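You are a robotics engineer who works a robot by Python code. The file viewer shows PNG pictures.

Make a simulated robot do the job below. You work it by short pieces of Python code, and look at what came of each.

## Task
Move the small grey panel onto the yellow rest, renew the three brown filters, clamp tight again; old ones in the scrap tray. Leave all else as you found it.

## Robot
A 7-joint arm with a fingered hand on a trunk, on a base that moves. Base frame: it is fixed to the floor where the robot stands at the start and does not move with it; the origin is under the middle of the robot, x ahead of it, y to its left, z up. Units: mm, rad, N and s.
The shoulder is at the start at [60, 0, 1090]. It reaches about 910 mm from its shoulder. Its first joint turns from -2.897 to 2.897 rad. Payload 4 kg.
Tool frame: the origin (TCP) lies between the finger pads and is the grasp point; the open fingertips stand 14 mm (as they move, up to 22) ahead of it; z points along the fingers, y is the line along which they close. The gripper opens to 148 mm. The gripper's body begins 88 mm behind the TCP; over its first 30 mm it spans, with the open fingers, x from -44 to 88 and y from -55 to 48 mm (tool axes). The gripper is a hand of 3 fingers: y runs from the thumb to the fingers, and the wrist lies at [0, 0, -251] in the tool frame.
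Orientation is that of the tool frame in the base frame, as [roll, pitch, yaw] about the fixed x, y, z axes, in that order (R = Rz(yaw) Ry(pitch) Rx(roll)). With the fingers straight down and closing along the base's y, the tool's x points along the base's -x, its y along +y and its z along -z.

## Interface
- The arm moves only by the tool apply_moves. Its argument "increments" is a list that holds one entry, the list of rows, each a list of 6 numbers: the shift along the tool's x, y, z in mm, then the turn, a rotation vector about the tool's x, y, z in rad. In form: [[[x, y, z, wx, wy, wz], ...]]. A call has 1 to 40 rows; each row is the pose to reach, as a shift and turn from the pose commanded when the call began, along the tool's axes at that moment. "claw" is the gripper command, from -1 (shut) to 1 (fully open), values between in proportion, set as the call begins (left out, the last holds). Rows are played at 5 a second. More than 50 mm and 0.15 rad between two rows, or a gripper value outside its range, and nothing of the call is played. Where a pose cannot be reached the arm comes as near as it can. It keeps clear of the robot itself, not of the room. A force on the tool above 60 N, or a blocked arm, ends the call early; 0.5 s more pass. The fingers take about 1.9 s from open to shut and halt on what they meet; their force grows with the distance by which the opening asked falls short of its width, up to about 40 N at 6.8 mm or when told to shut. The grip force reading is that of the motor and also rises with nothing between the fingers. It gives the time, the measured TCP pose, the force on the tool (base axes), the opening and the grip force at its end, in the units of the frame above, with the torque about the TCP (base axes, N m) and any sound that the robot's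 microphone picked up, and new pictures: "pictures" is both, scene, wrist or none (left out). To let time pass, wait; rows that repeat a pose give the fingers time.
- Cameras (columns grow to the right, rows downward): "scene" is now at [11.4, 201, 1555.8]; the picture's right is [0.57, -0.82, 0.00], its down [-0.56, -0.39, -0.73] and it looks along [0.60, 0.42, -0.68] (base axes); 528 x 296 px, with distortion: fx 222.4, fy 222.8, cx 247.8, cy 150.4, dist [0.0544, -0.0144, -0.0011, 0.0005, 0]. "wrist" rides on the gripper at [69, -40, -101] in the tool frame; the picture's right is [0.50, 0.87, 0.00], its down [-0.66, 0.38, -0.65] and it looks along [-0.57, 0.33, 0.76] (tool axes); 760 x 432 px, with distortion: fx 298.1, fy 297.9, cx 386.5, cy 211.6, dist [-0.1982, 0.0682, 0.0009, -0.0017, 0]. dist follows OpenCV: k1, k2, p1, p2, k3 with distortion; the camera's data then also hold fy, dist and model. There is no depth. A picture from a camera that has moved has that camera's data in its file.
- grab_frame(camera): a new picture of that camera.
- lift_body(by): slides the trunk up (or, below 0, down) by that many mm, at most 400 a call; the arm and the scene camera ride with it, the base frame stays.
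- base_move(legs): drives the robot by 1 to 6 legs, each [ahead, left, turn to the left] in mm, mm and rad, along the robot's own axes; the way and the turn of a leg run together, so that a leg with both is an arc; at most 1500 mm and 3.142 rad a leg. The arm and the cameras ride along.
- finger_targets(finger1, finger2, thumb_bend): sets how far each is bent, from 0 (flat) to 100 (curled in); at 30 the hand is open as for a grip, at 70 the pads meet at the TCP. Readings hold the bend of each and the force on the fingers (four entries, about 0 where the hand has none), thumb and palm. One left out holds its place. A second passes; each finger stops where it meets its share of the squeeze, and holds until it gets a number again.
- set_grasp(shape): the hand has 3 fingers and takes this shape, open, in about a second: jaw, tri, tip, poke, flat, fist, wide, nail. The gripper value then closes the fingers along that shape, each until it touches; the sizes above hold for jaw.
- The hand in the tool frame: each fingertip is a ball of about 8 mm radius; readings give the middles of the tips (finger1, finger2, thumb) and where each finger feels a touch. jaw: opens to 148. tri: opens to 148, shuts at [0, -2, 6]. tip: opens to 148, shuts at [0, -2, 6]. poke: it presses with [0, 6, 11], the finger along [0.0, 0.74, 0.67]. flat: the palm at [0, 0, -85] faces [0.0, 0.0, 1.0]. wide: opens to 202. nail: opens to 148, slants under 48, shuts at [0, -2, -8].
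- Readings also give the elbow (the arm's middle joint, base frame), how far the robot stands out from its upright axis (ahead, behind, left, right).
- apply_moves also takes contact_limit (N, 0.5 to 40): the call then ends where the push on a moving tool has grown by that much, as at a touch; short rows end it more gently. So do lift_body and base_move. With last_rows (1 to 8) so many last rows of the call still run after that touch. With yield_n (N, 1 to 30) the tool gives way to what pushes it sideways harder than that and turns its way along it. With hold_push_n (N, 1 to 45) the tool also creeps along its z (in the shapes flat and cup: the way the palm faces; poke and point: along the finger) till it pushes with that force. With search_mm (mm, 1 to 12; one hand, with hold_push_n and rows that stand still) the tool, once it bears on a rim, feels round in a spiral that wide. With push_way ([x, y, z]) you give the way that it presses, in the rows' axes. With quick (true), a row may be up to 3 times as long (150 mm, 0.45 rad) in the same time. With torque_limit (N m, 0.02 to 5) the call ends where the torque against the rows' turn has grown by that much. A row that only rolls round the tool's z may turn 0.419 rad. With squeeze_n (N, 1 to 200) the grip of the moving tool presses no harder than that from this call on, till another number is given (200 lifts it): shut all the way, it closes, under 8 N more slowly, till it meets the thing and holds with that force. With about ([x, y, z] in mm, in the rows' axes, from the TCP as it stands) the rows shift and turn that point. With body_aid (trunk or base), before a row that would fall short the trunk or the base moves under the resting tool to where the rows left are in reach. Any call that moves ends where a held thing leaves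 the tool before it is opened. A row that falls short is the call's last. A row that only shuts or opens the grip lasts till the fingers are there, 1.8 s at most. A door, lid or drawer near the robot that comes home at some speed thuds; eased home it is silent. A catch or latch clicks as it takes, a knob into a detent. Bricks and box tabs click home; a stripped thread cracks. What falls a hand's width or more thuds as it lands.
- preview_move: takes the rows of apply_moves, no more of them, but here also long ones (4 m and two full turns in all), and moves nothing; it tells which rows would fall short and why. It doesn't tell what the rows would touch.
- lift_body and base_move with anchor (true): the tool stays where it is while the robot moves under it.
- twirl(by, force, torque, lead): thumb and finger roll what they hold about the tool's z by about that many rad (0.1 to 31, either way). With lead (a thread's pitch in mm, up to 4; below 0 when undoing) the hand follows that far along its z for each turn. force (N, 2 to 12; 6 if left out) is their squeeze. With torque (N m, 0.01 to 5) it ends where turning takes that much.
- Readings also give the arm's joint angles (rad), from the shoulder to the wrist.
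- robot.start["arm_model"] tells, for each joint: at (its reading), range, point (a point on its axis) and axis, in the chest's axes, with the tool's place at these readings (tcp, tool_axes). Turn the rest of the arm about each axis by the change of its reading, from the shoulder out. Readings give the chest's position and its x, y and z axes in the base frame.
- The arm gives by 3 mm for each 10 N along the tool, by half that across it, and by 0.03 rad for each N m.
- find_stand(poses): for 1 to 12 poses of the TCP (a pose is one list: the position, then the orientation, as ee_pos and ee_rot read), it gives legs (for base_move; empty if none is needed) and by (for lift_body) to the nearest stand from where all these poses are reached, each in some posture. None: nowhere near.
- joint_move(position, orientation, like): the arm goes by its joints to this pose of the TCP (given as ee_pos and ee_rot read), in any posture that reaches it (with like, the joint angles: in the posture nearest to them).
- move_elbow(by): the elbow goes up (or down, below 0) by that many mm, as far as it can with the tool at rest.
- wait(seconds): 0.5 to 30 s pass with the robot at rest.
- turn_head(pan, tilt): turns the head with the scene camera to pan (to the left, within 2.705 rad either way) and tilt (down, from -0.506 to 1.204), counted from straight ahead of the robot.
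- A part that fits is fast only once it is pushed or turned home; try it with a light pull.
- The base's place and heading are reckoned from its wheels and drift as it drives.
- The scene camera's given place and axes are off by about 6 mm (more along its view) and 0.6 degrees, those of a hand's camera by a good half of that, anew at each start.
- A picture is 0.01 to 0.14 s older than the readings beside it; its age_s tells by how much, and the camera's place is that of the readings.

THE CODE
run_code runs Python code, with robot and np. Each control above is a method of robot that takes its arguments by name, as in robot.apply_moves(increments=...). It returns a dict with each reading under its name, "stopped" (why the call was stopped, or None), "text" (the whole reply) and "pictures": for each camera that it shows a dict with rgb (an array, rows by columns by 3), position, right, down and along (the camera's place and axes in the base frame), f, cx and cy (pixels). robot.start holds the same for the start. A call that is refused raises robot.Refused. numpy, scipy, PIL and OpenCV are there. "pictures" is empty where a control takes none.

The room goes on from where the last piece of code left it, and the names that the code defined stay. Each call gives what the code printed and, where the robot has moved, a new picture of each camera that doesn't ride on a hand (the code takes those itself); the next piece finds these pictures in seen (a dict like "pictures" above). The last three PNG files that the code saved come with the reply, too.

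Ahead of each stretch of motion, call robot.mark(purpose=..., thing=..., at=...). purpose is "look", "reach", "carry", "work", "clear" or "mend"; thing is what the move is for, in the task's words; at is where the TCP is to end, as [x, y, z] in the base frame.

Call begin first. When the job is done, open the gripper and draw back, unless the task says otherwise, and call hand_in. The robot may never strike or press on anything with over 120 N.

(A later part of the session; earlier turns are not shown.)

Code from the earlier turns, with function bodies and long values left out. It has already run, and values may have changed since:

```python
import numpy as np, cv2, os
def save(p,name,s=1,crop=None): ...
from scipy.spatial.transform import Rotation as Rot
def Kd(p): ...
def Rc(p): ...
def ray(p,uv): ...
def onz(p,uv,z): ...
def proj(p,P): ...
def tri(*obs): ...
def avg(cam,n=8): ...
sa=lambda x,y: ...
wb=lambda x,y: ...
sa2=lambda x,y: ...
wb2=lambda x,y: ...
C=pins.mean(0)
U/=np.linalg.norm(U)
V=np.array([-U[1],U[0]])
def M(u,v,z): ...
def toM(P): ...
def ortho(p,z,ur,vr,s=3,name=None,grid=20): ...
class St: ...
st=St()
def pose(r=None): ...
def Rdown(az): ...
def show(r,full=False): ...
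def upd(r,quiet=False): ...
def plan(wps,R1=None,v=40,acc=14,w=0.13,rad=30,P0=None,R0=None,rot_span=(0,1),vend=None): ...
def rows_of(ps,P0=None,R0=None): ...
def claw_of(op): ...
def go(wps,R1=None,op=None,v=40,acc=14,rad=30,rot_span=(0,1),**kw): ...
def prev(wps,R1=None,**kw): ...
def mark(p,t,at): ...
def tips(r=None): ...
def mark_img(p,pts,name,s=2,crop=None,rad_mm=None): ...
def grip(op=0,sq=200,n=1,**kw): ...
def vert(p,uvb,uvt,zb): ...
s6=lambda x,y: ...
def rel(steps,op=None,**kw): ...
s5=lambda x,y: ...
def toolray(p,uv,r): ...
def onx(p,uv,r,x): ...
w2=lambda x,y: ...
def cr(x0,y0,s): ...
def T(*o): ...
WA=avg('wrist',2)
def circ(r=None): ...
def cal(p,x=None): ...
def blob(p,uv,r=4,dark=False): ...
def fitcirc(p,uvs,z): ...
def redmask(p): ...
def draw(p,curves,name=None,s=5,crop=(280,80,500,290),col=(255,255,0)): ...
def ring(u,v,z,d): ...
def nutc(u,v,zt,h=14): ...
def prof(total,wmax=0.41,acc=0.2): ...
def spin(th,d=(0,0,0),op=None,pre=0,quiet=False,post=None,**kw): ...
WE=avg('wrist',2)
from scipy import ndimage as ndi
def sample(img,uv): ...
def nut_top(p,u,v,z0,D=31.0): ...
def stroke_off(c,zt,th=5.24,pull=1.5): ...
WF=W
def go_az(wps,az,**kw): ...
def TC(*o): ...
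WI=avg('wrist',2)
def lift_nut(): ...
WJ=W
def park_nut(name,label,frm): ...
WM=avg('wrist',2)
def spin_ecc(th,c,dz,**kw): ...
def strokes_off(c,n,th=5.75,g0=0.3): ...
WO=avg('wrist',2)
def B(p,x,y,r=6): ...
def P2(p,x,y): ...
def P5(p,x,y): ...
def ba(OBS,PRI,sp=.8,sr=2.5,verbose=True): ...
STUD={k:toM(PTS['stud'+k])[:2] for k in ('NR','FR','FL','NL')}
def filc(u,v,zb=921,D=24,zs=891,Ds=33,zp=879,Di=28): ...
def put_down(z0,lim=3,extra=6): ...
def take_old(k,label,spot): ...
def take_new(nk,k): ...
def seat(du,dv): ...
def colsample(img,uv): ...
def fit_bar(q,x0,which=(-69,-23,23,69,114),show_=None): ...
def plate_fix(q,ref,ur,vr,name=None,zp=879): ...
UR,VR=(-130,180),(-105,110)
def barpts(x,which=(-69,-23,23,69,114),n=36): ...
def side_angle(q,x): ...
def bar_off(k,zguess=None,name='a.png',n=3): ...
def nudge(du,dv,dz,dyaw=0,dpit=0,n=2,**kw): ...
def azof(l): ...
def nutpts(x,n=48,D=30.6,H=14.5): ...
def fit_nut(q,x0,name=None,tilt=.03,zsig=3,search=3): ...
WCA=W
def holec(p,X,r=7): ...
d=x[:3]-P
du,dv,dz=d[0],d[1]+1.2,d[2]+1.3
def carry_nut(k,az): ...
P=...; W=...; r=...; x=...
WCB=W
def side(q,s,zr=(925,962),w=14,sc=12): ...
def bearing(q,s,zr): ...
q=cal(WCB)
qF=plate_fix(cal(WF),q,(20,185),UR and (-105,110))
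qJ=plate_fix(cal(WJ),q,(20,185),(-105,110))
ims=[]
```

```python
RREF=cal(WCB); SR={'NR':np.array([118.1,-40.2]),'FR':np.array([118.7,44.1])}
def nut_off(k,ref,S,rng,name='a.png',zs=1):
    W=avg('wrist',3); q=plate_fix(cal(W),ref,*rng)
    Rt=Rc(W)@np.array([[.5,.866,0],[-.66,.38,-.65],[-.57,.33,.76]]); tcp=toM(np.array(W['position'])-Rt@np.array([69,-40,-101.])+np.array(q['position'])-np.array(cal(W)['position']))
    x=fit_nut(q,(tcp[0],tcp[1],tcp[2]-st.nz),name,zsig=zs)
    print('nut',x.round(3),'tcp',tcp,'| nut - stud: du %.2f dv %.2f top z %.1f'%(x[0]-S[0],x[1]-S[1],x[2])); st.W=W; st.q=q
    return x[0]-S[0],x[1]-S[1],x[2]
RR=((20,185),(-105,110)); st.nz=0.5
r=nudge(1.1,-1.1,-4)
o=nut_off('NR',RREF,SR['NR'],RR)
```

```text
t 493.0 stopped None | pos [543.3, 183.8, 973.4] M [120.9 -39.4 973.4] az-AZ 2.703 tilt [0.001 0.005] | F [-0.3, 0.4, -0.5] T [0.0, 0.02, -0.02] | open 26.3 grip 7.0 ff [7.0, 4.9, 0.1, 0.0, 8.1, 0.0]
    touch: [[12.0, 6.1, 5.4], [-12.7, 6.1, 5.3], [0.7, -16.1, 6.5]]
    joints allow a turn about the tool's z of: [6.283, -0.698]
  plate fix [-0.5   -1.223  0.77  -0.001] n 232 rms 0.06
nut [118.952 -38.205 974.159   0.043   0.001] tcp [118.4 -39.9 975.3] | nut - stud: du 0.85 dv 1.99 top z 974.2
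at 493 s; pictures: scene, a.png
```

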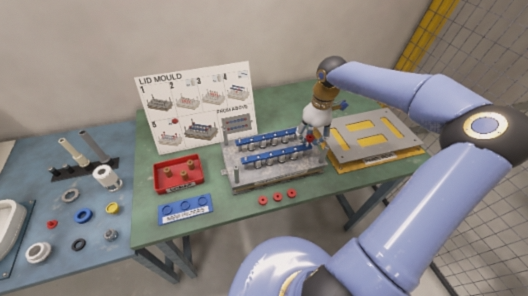

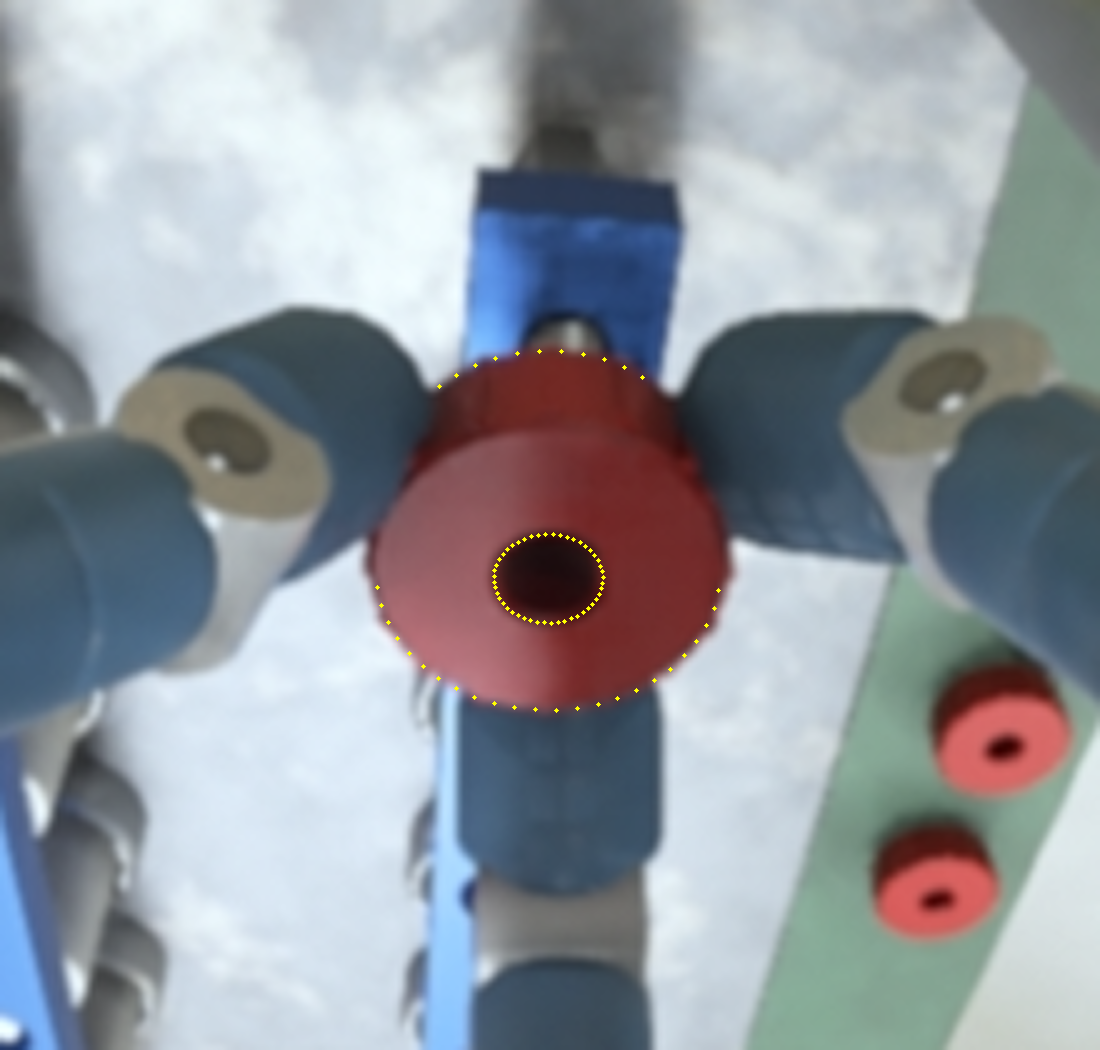

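```python
r=nudge(-0.7,-2.0,-1.5)
o=nut_off('NR',RREF,SR['NR'],RR)
```

```text
t 493.8 stopped None | pos [540.8, 182.6, 972.3] M [121.4 -42.1 972.3] az-AZ 2.703 tilt [0.003 0.005] | F [-0.2, 0.5, -0.6] T [0.01, 0.02, 0.0] | open 26.3 grip 6.8 ff [7.0, 4.8, 0.0, 0.0, 8.1, 0.0]
    touch: [[12.7, 5.8, 6.1], [-13.3, 6.2, 5.0], [0.1, -16.2, 6.0]]
    joints allow a turn about the tool's z of: [6.283, -0.698]
  plate fix [-0.783 -0.051 -0.084 -0.001] n 225 rms 0.05
nut [118.56  -42.011 973.205   0.045  -0.001] tcp [118.  -43.7 974.3] | nut - stud: du 0.46 dv -1.81 top z 973.2
at 494 s; pictures: scene, a.png
```

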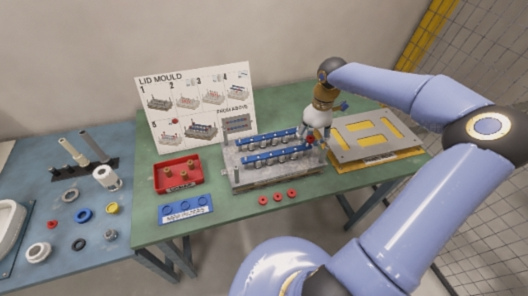

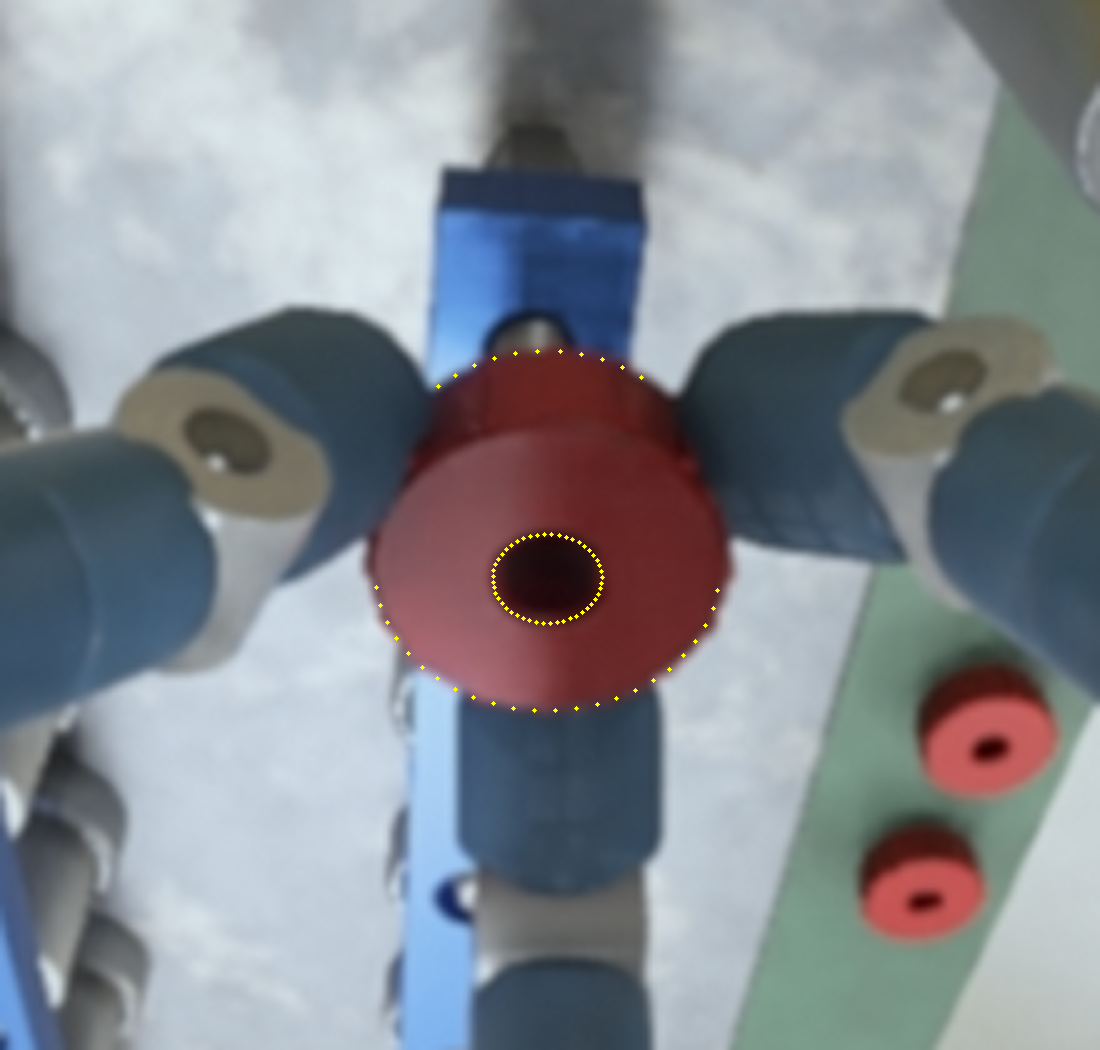

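```python
r=rel([(-0.4,1.4,-z) for z in (1.2,2.5,4,6,9,12,15,17,18.5,20)],contact_limit=3)
o=nut_off('NR',RREF,SR['NR'],RR); circ()
```

```text
t 495.3 stopped stopped in row 5: the force on the tool changed by as much as was asked; the commanded pose now lies on the row's line, as far along as the tool got | pos [542.6, 183.2, 969.7] M [121.3 -40.2 969.7] az-AZ 2.703 tilt [0.001 0.005] | F [0.6, 2.2, -1.9] T [0.05, 0.03, 0.04] | open 26.6 grip 8.1 ff [7.3, 6.1, 0.0, 0.0, 9.3, 0.0]
    touch: [[12.4, 6.5, 5.6], [-13.0, 6.4, 4.6], [0.7, -16.4, 6.1]]
    joints allow a turn about the tool's z of: [6.283, -0.698]
    stopped in row 5: the force on the tool changed by as much as was asked; the commanded pose now lies on the row's line, as far along as the tool got
  plate fix [-0.907 -0.956  0.619 -0.002] n 226 rms 0.05
nut [117.892 -40.    969.242   0.068   0.002] tcp [117.  -41.9 969.7] | nut - stud: du -0.21 dv 0.20 top z 969.2
centre of tips: tool [-0.1 -0.6  5.6] radius 20.2 M [121.4 -39.6 964.1]
at 495 s; pictures: scene, a.png
```

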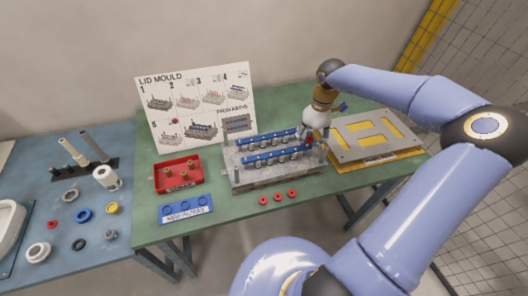

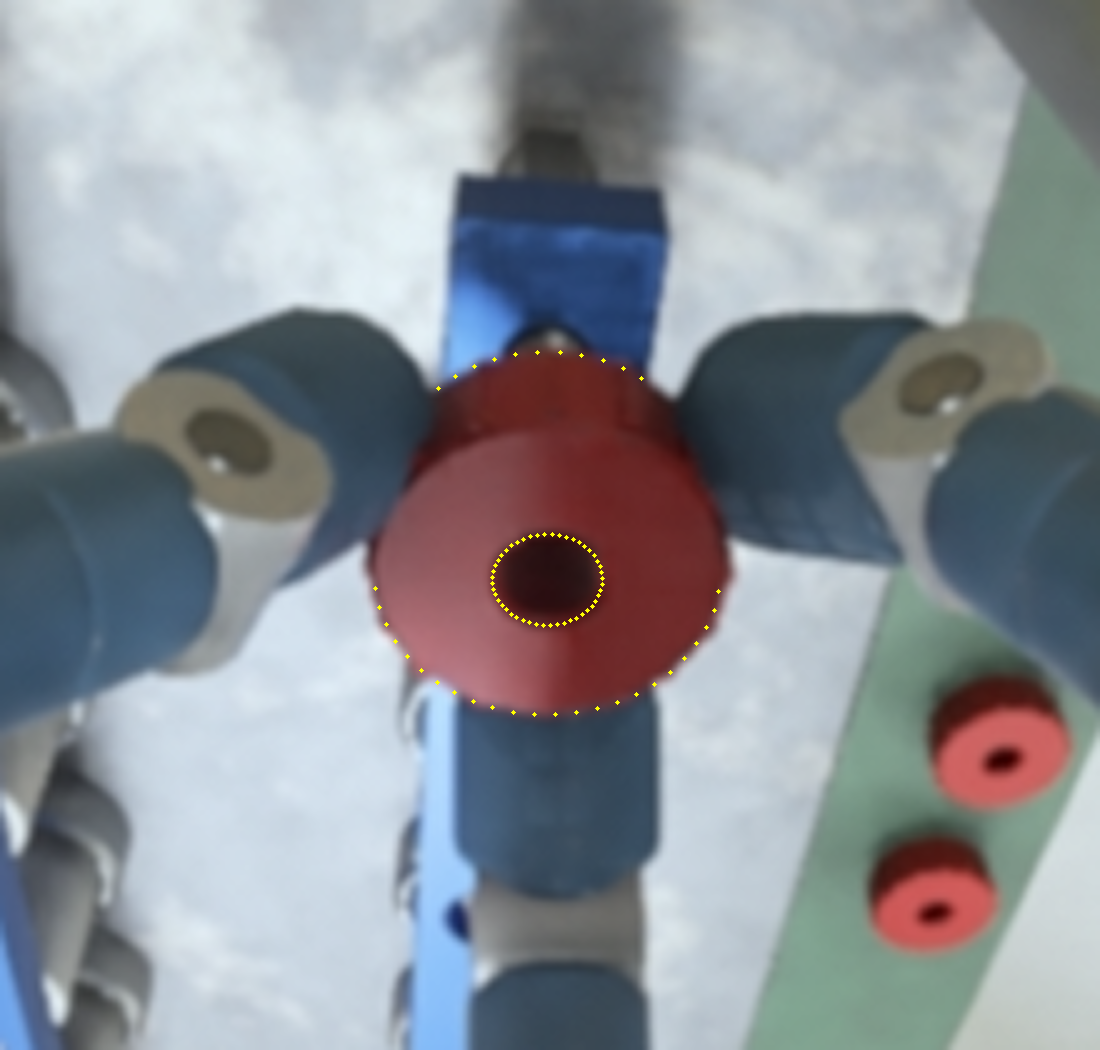

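```python
def FM(r=None):
    F=np.array((r or st.r)['contact_force']); return np.array([F[:2]@U,F[:2]@V,F[2]]).round(1)
print(FM())
r=rel([(-0.5,0.3,-z) for z in (1.5,3.5,6,9,11,13,14.5,16,17)],contact_limit=6); print(FM())
o=nut_off('NR',RREF,SR['NR'],RR); circ()
```

```text
[-2.   1.2 -1.9]
t 498.0 stopped stopped in row 9: the force on the tool changed by as much as was asked; the commanded pose now lies on the row's line, as far along as the tool got | pos [539.7, 186.0, 955.1] M [117.8 -42.2 955.1] az-AZ 2.703 tilt [0.003 0.003] | F [-0.4, 1.6, 2.3] T [-0.01, -0.03, 0.03] | open 25.6 grip 9.8 ff [10.0, 7.1, 0.0, 0.1, 12.1, 0.0]
    touch: [[12.3, 6.2, 5.6], [-13.9, 5.9, 5.1], [0.6, -15.7, 6.5]]
    joints allow a turn about the tool's z of: [6.283, -0.698]
    stopped in row 9: the force on the tool changed by as much as was asked; the commanded pose now lies on the row's line, as far along as the tool got
[-1.6  0.   2.3]
  plate fix [-0.967 -1.526  1.11   0.   ] n 204 rms 0.06
nut [118.33  -39.847 956.671   0.057  -0.029] tcp [116.1 -41.6 955.5] | nut - stud: du 0.23 dv 0.35 top z 956.7
centre of tips: tool [-1.1 -1.2  5.6] radius 19.7 M [117.3 -40.7 949.5]
at 498 s; pictures: scene, a.png
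```

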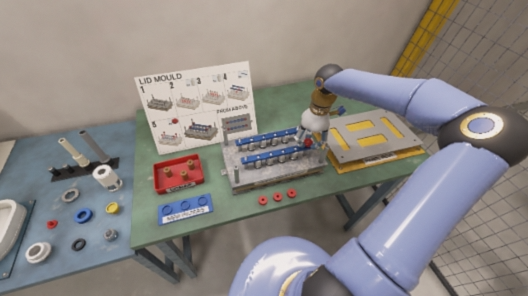

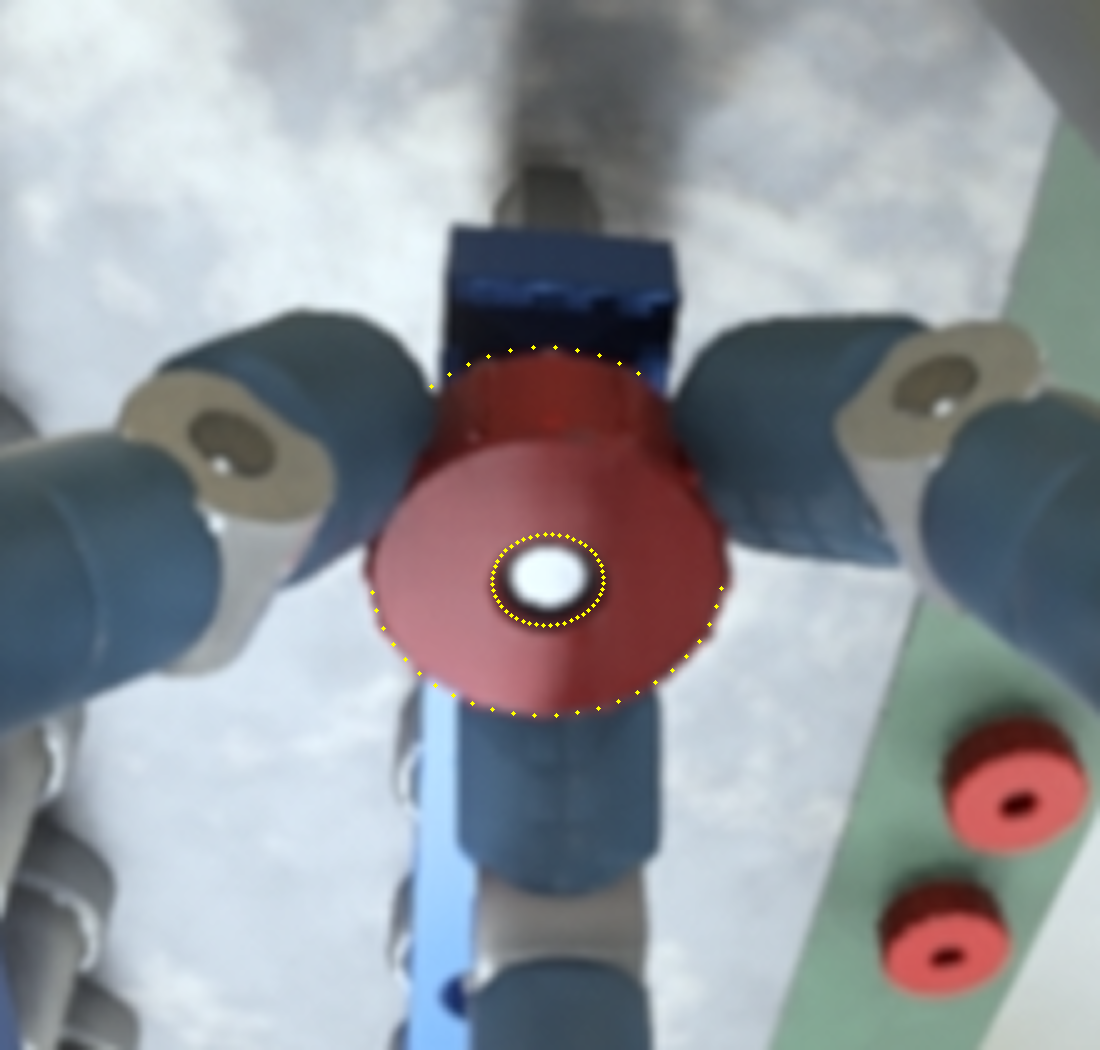

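```python
mark('work','red nut (near right)',M(*STUD['NR'],951))
r=spin_ecc(5.75,(-0.3,-1.0),-1.2,torque_limit=0.15); print(FM()); circ()
W=avg('wrist',3); x=fit_nut(cal(W),(119.5,-39,955.5),'a.png',zsig=2); print(x)
```

```text
t 501.8 stopped None | pos [543.0, 184.4, 952.8] M [120.2 -39.5 952.8] az-AZ -3.052 tilt [0.003 0.007] | F [-2.0, 2.8, 3.5] T [0.02, -0.01, 0.03] | open 25.6 grip 10.1 ff [8.6, 8.9, 0.0, 0.0, 11.5, 0.0]
    touch: [[11.9, 6.0, 6.5], [-13.9, 4.8, 5.4], [-0.2, -15.9, 6.0]]
    joints allow a turn about the tool's z of: [1.222, -6.283]
[-3.2 -1.2  3.5]
centre of tips: tool [-0.9 -1.3  5.8] radius 19.6 M [119.1 -38.3 947. ]
[119.463 -38.657 955.908  -0.005   0.036]
at 502 s; pictures: scene, a.png
```

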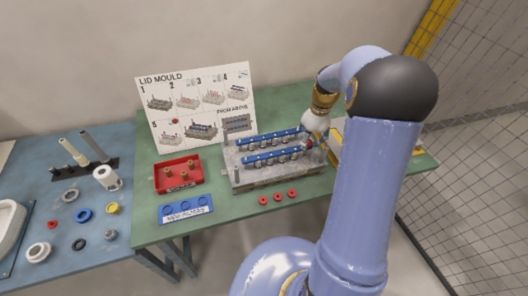

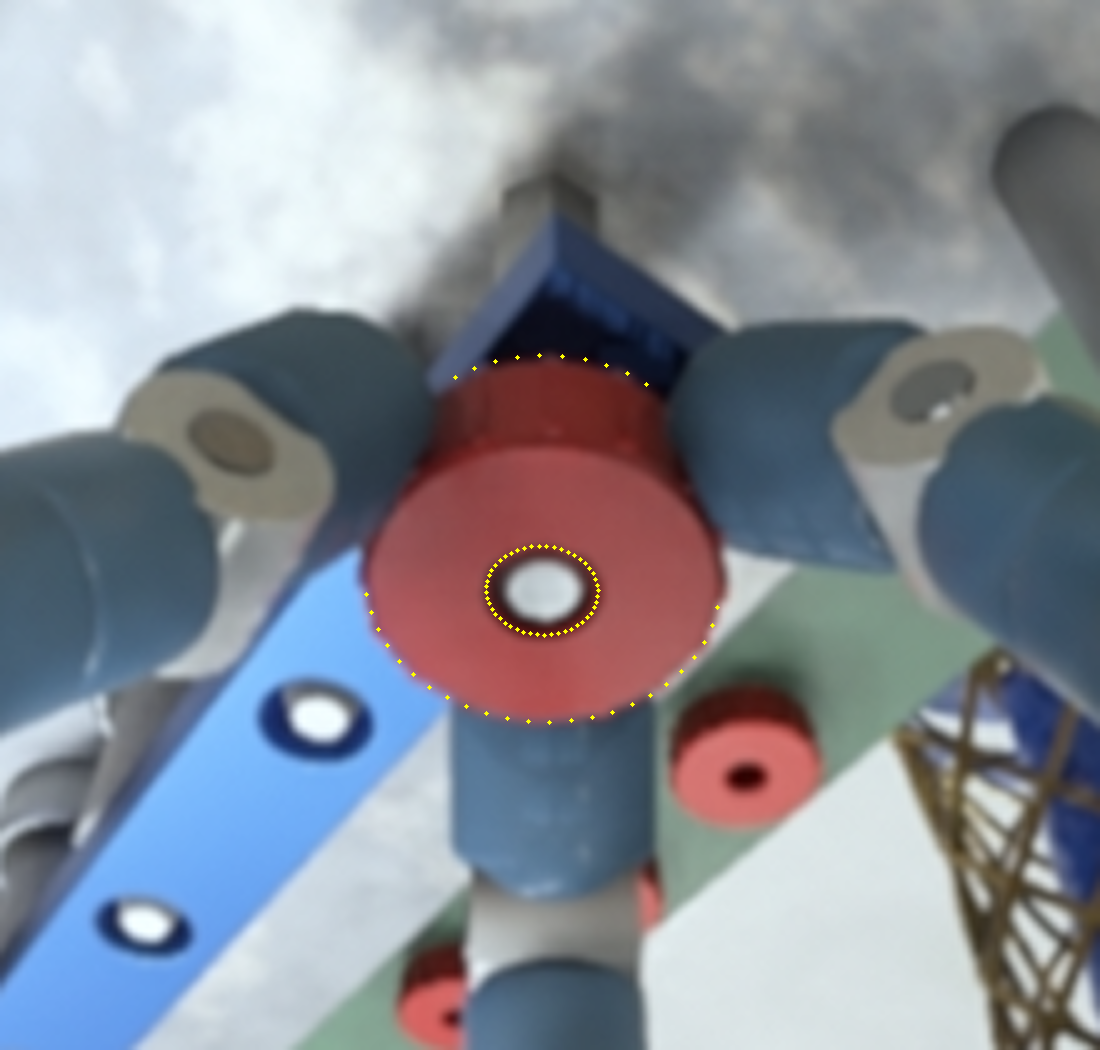

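```python
def spin2(th,c=(-0.3,-1.0),d=(0,0,0),pre=0,op=None,quiet=False,wmax=0.41,acc=.2,**kw):
    P,R=pose(); dt=R.T@np.array([*(d[0]*U+d[1]*V),d[2]]); c=np.array([c[0],c[1],0.]); rows=[[0,0,0,0,0,0]]*pre
    for x in prof(th,wmax,acc):
        s=c-Rot.from_rotvec([0,0,th*x]).apply(c)+dt*x; rows=rows+[[*map(float,s),0,0,float(th*x)]]
    if op is not None: kw['claw']=claw_of(op)
    r=upd(robot.apply_moves(increments=[rows],**kw),True)
    l=r; print('t',r['t'],'M',toM(pose()[0]),'az %.2f'%azof(r),'j7 %.2f'%r['joint angles'][-1],'op',r['opening'],'ff',[r['finger forces'][i] for i in (0,1,4)],'F',FM(),'Tz',r['wrist_torque'][2],r['stopped'] or '',[x for x in r['text'].split('\n') if 'sound' in x or 'heard' in x or 'click' in x or 'crack' in x])
    return r
def prot(W,k,z0,name='a.png'):
    """stud top above the nut's top, from the parallax between the stud's face and the nut's rim"""
    q=cal(W); x=fit_nut(q,(*STUD[k],z0),name,zsig=1.5,tilt=.01)
    a=W['rgb'].astype(float); c=proj(q,[M(x[0],x[1],954.7)])[0]; yy,xx=np.mgrid[:a.shape[0],:a.shape[1]]
    g=a[...,1:].mean(2)
    for it in range(5):
        m=(xx-c[0])**2+(yy-c[1])**2<10**2; hi=np.percentile(g[m],80); w=np.clip((g-.72*hi)/(.15*hi),0,1)*m; c=np.array([(w*xx).sum(),(w*yy).sum()])/w.sum()
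    zs=np.arange(-6,8,.05); e=np.linalg.norm(proj(q,[M(x[0],x[1],x[2]+z) for z in zs])-c,axis=1)
    print('   nut',x[:3].round(1),'stud above nut top %.2f'%zs[e.argmin()],'(miss %.1f px)'%e.min()); return zs[e.argmin()],x
for k,W_ in (('NR',WA),('FR',WI),('FL',WM),('NL',WO)): prot(W_,k,951,None)
prot(st.W,'NR',956,None); prot(W,'NR',956,None)
r=spin2(-5.75,d=(-0.8,-0.2,1.6),pre=1,op=40)
r=spin2(5.75,d=(0,0,-1.15),pre=1,op=0,torque_limit=0.15)
W=avg('wrist',3); p_=prot(W,'NR',955)
```

```text
nut [119.9 -39.3 950.9] stud above nut top 0.15 (miss 0.1 px)
   nut [119.5  44.2 952.5] stud above nut top 3.95 (miss 0.1 px)
   nut [-108.2   46.   951. ] stud above nut top 2.90 (miss 0.6 px)
   nut [-109.1  -37.9  951.5] stud above nut top 3.40 (miss 0.4 px)
   nut [119.3 -38.2 955.7] stud above nut top -0.75 (miss 0.1 px)
   nut [119.6 -38.7 956. ] stud above nut top -0.15 (miss 0.4 px)
t 507.5 M [119.7 -41.6 953.8] az 2.70 j7 -2.45 op 39.2 ff [0.0, 0.1, 0.1] F [-0.7 -0.5  0.6] Tz 0.0  []
t 512.4 M [119.6 -40.7 951.6] az -3.05 j7 2.63 op 26.4 ff [8.3, 7.6, 8.5] F [ 0.9 -1.8  0.3] Tz 0.07  []
   nut [119.8 -39.4 955.3] stud above nut top 0.70 (miss 0.3 px)
at 512 s; pictures: scene, a.png
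```

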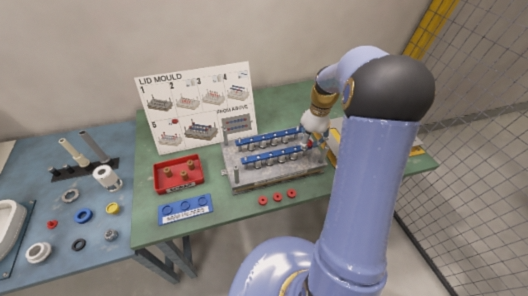

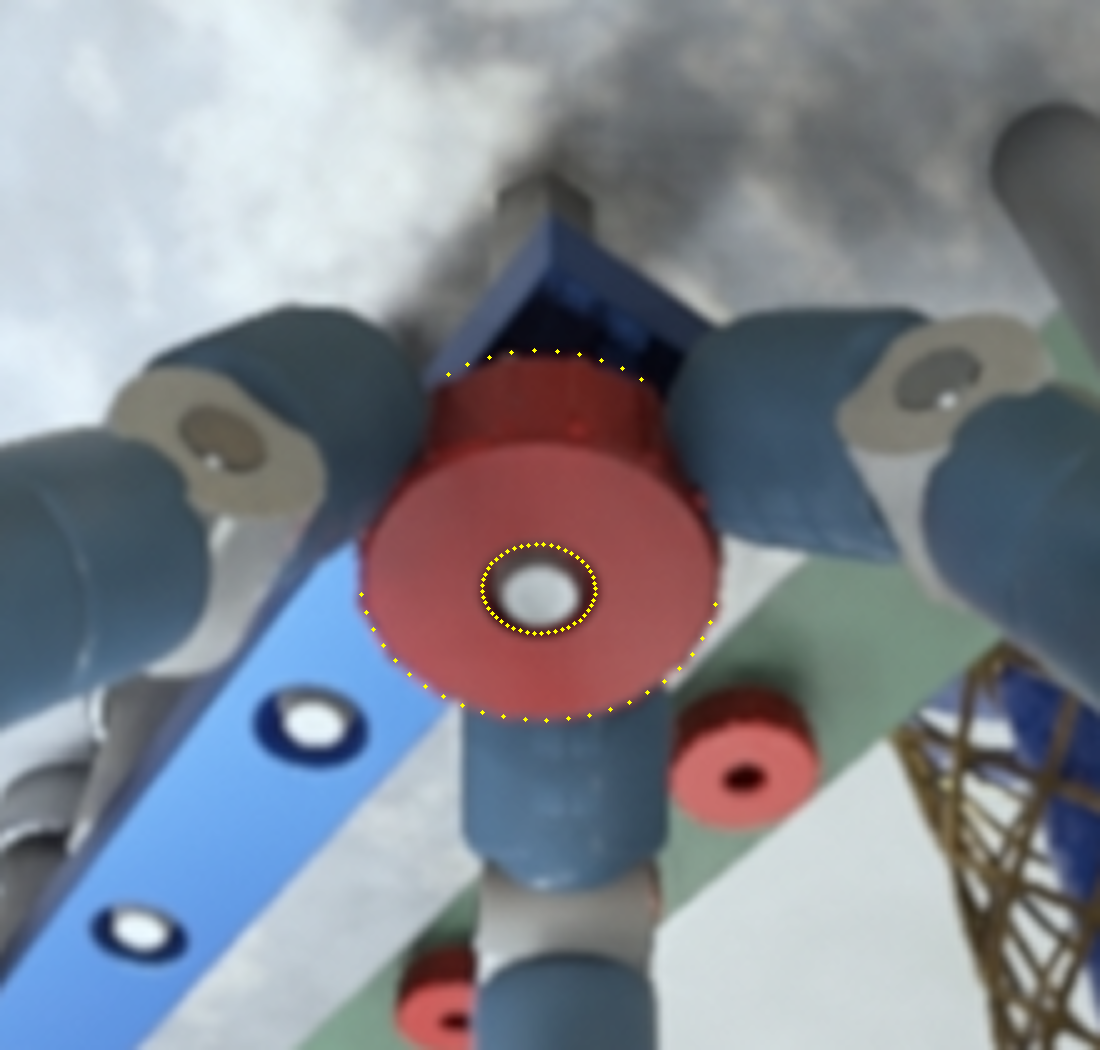

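```python
def rewind(th,d=(0,0,1.1),c=(-0.3,-1.0)):
    P,R=pose(); dt=R.T@np.array([*(d[0]*U+d[1]*V),d[2]]); c=np.array([c[0],c[1],0.]); rows=[]
    for x in [0.004/abs(th),0.012/abs(th)]+list(prof(th)):
        s=c-Rot.from_rotvec([0,0,th*x]).apply(c)+dt*x; rows.append([*map(float,s),0,0,float(th*x)])
    r=upd(robot.apply_moves(increments=[rows],claw=claw_of(40)),True)
    print('  rewound t',r['t'],'M',toM(pose()[0]),'az %.2f'%azof(r),'op',r['opening'],'F',FM(),r['stopped'] or ''); return r
for i in range(2):
    r=rewind(-5.75,(0,-0.3,1.2))
    if r['stopped']: break
    r=spin2(5.75,d=(0,0,-1.1),pre=1,op=0,squeeze_n=14,torque_limit=0.15)
    W=avg('wrist',3); p_=prot(W,'NR',954-i)
    if r['stopped']: break
```

```text
rewound t 516.7 M [120.6 -41.4 953.8] az 2.70 op 39.9 F [0.1 0.7 0.1] 
t 521.8 M [120.6 -41.4 952.1] az -3.05 j7 2.63 op 28.7 ff [12.2, 13.3, 10.6] F [ 3.4 -0.9  0.3] Tz 0.01  []
   nut [119.  -38.7 954.3] stud above nut top 1.85 (miss 0.2 px)
  rewound t 526.0 M [118.4 -40.6 954.8] az 2.70 op 39.4 F [0.3 0.2 0.3] 
t 531.1 M [119.2 -39.6 952.5] az -3.05 j7 2.63 op 26.8 ff [11.6, 10.6, 14.6] F [-1.3  3.3  0. ] Tz 0.04  []
   nut [120.7 -38.1 952. ] stud above nut top 3.30 (miss 0.3 px)
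at 531 s; pictures: scene, a.png
```

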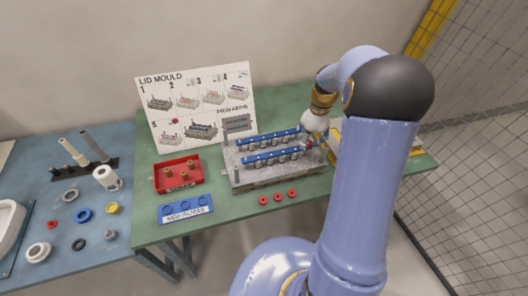

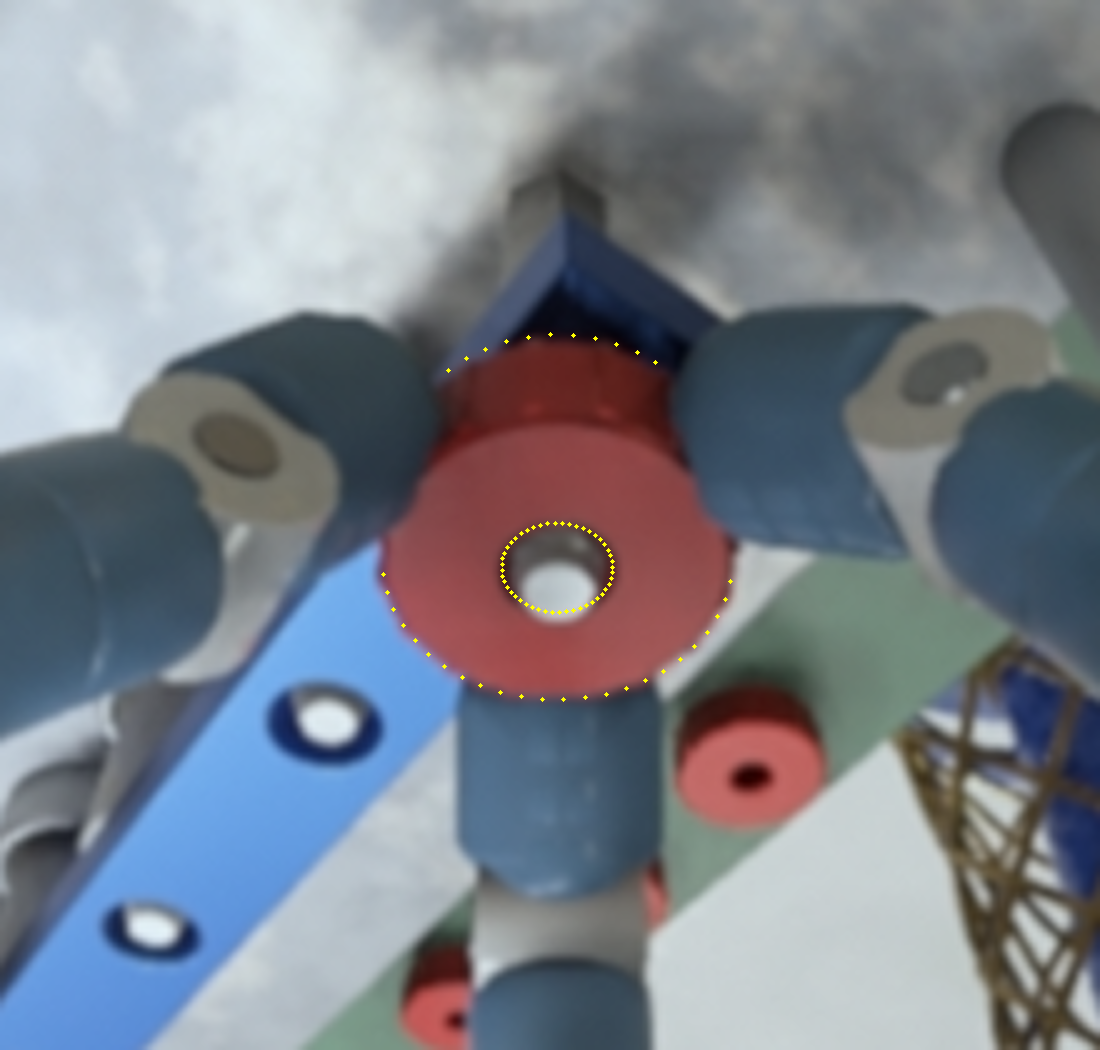

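```python
r=rewind(-5.75,(0,0,0.8))
r=spin2(5.75,d=(0,0,-1.0),pre=1,op=0,squeeze_n=20,torque_limit=0.18,wmax=.3); print(r['text'])
W=avg('wrist',3); p_=prot(W,'NR',951)
```

```text
rewound t 535.7 M [120.  -41.3 953.9] az 2.70 op 40.2 F [-1.3 -1.  -0.5] 
t 541.1 M [118.4 -42.2 952.8] az -3.05 j7 2.62 op 24.4 ff [15.4, 19.1, 23.1] F [1.3 3.3 0.9] Tz 0.05  []
t: 541.1
ee_pos: [539.9, 185.4, 952.8]
ee_rot: [-3.136, 0.0, -1.209]
contact_force: [3.5, -0.4, 0.9]
wrist_torque: [0.02, -0.04, 0.05]
opening: 24.4
grip_force: 19.7
shape: tip
bend: [65.0, 65.0, 63.0]
finger forces: [15.4, 19.1, 0.0, 0.0, 23.1, 0.0]
fingertips: [[16.0, 8.9, 5.2], [-15.9, 10.1, 4.1], [0.1, -20.8, 6.4]]
touch: [[12.5, 6.0, 5.1], [-11.7, 7.5, 5.8], [0.1, -15.6, 5.8]]
joint angles: [0.113, 0.501, -0.042, 1.71, 0.03, 0.927, 2.616]
elbow: [261.3, 225.0, 1366.4]
joints allow a turn about the tool's z of: [1.222, -6.283]
trunk travel left (down, up): [-524.0, 66.0]
robot x, y, heading: [5.6, 247.9, 0.003]
stands out: [617.0, 294.0, 329.0, 299.0]
chest position: [11.2, 249.0, 1088.9]
chest axes: [[1.0, 0.0046, -0.0003], [-0.0046, 1.0, 0.0001], [0.0003, -0.0001, 1.0]]
head pan, tilt: [0.0, 0.901]
   nut [120.3 -38.5 952.2] stud above nut top 4.50 (miss 0.0 px)
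at 541 s; pictures: scene, a.png
```

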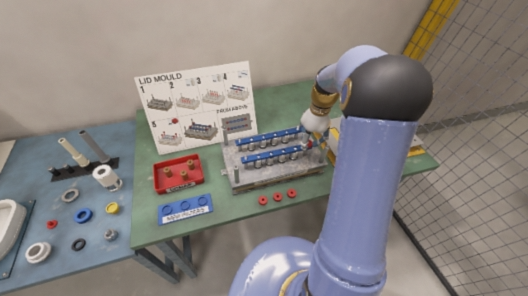

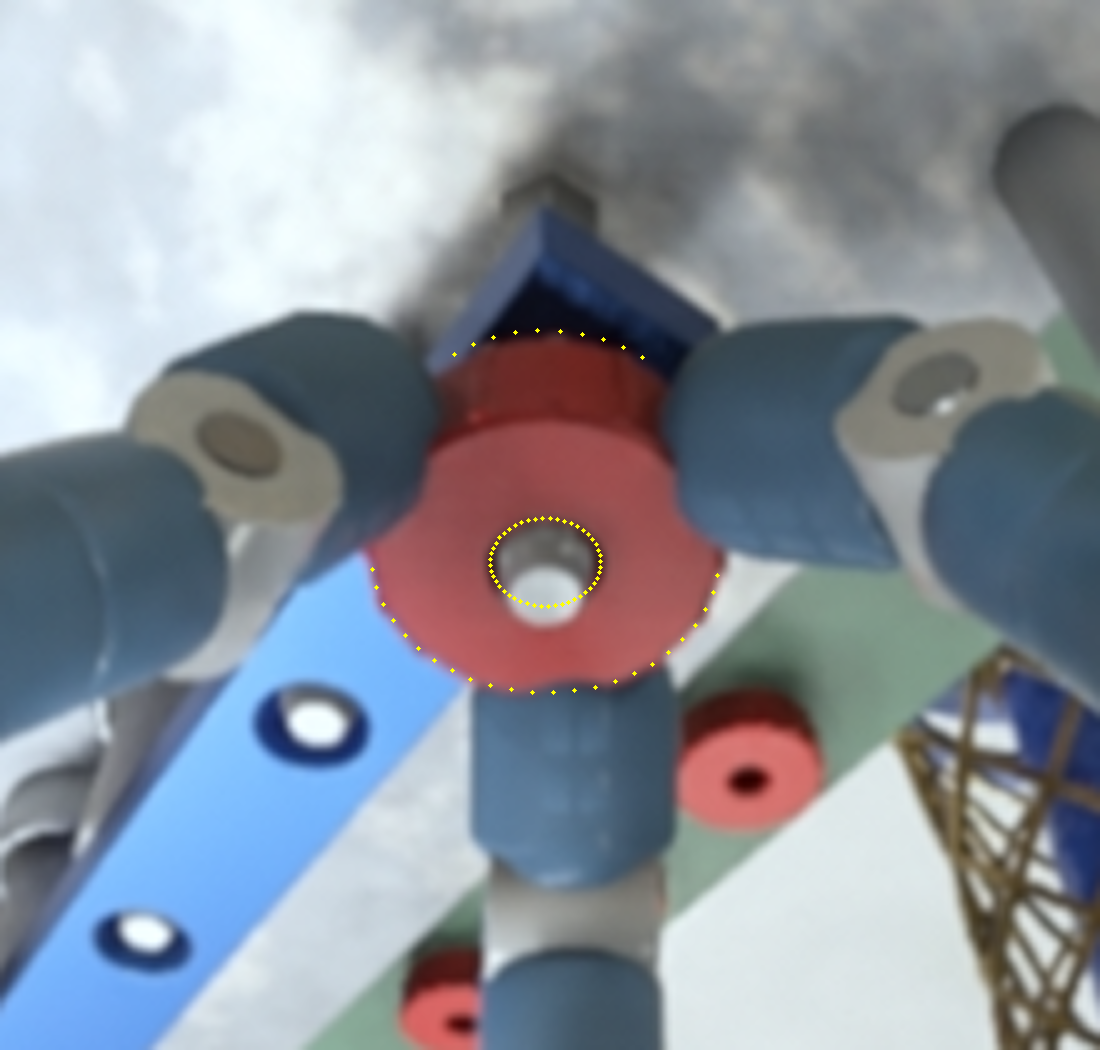

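```python
WCC=W
def sidev(p,s,zr=(915,962),w=24,sc=7):
    q=cal(p); o=toM(q['position']); d=np.array([s[0]-o[0],s[1]-o[1]]); rg=np.linalg.norm(d); d/=rg; n=np.array([d[1],-d[0]])
    ls=np.arange(-w,w,1/sc); zs=np.arange(zr[1],zr[0],-1/sc); L,Z=np.meshgrid(ls,zs)
    uu=s[0]+L*n[0]; vv=s[1]+L*n[1]
    Pp=np.stack([C[0]+uu*U[0]+vv*V[0],C[1]+uu*U[1]+vv*V[1],Z],-1).reshape(-1,3)
    if ((Pp.mean(0)-q['position'])@q['along'])<20: return None
    px=proj(q,Pp).reshape(*L.shape,2).astype(np.float32)
    c=px[px.shape[0]//2,px.shape[1]//2]
    if not(0<c[0]<760 and 0<c[1]<432): return None
    im=cv2.remap(np.ascontiguousarray(q['rgb']),px[...,0],px[...,1],cv2.INTER_CUBIC); return im,np.degrees(np.arctan2(o[2]-945,rg)),rg
tiles=[]
for nm in ['W5','W6','W8','W9','WA','WC','WE','WF','WG','WH','WI','WJ','WK','WM','WN']:
    for k in STUD:
        o=sidev(globals()[nm],STUD[k])
        if o is None: continue
        im,el,rg=o
        rm=redmask({'rgb':im})
        if (rm>.5).mean()<.08 or rg<100: continue
        cv2.putText(im,'%s %s el%d r%d'%(nm,k,el,rg),(3,16),0,.55,(255,255,0),2); tiles.append(im)
print(len(tiles)); tiles=tiles[:20]
while len(tiles)%5: tiles.append(np.zeros_like(tiles[0]))
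save(np.vstack([np.hstack(tiles[i:i+5]) for i in range(0,len(tiles),5)]),'a.png')
ims=[draw(p_,[],None,9,(345,140,440,235)) for p_ in (WA,WI,WM,WO,WCC,WE)]
save(np.vstack([np.hstack(ims[:3]),np.hstack(ims[3:])]),'b.png',.65)
```

```text
14
at 541 s; pictures: a.png, b.png
```

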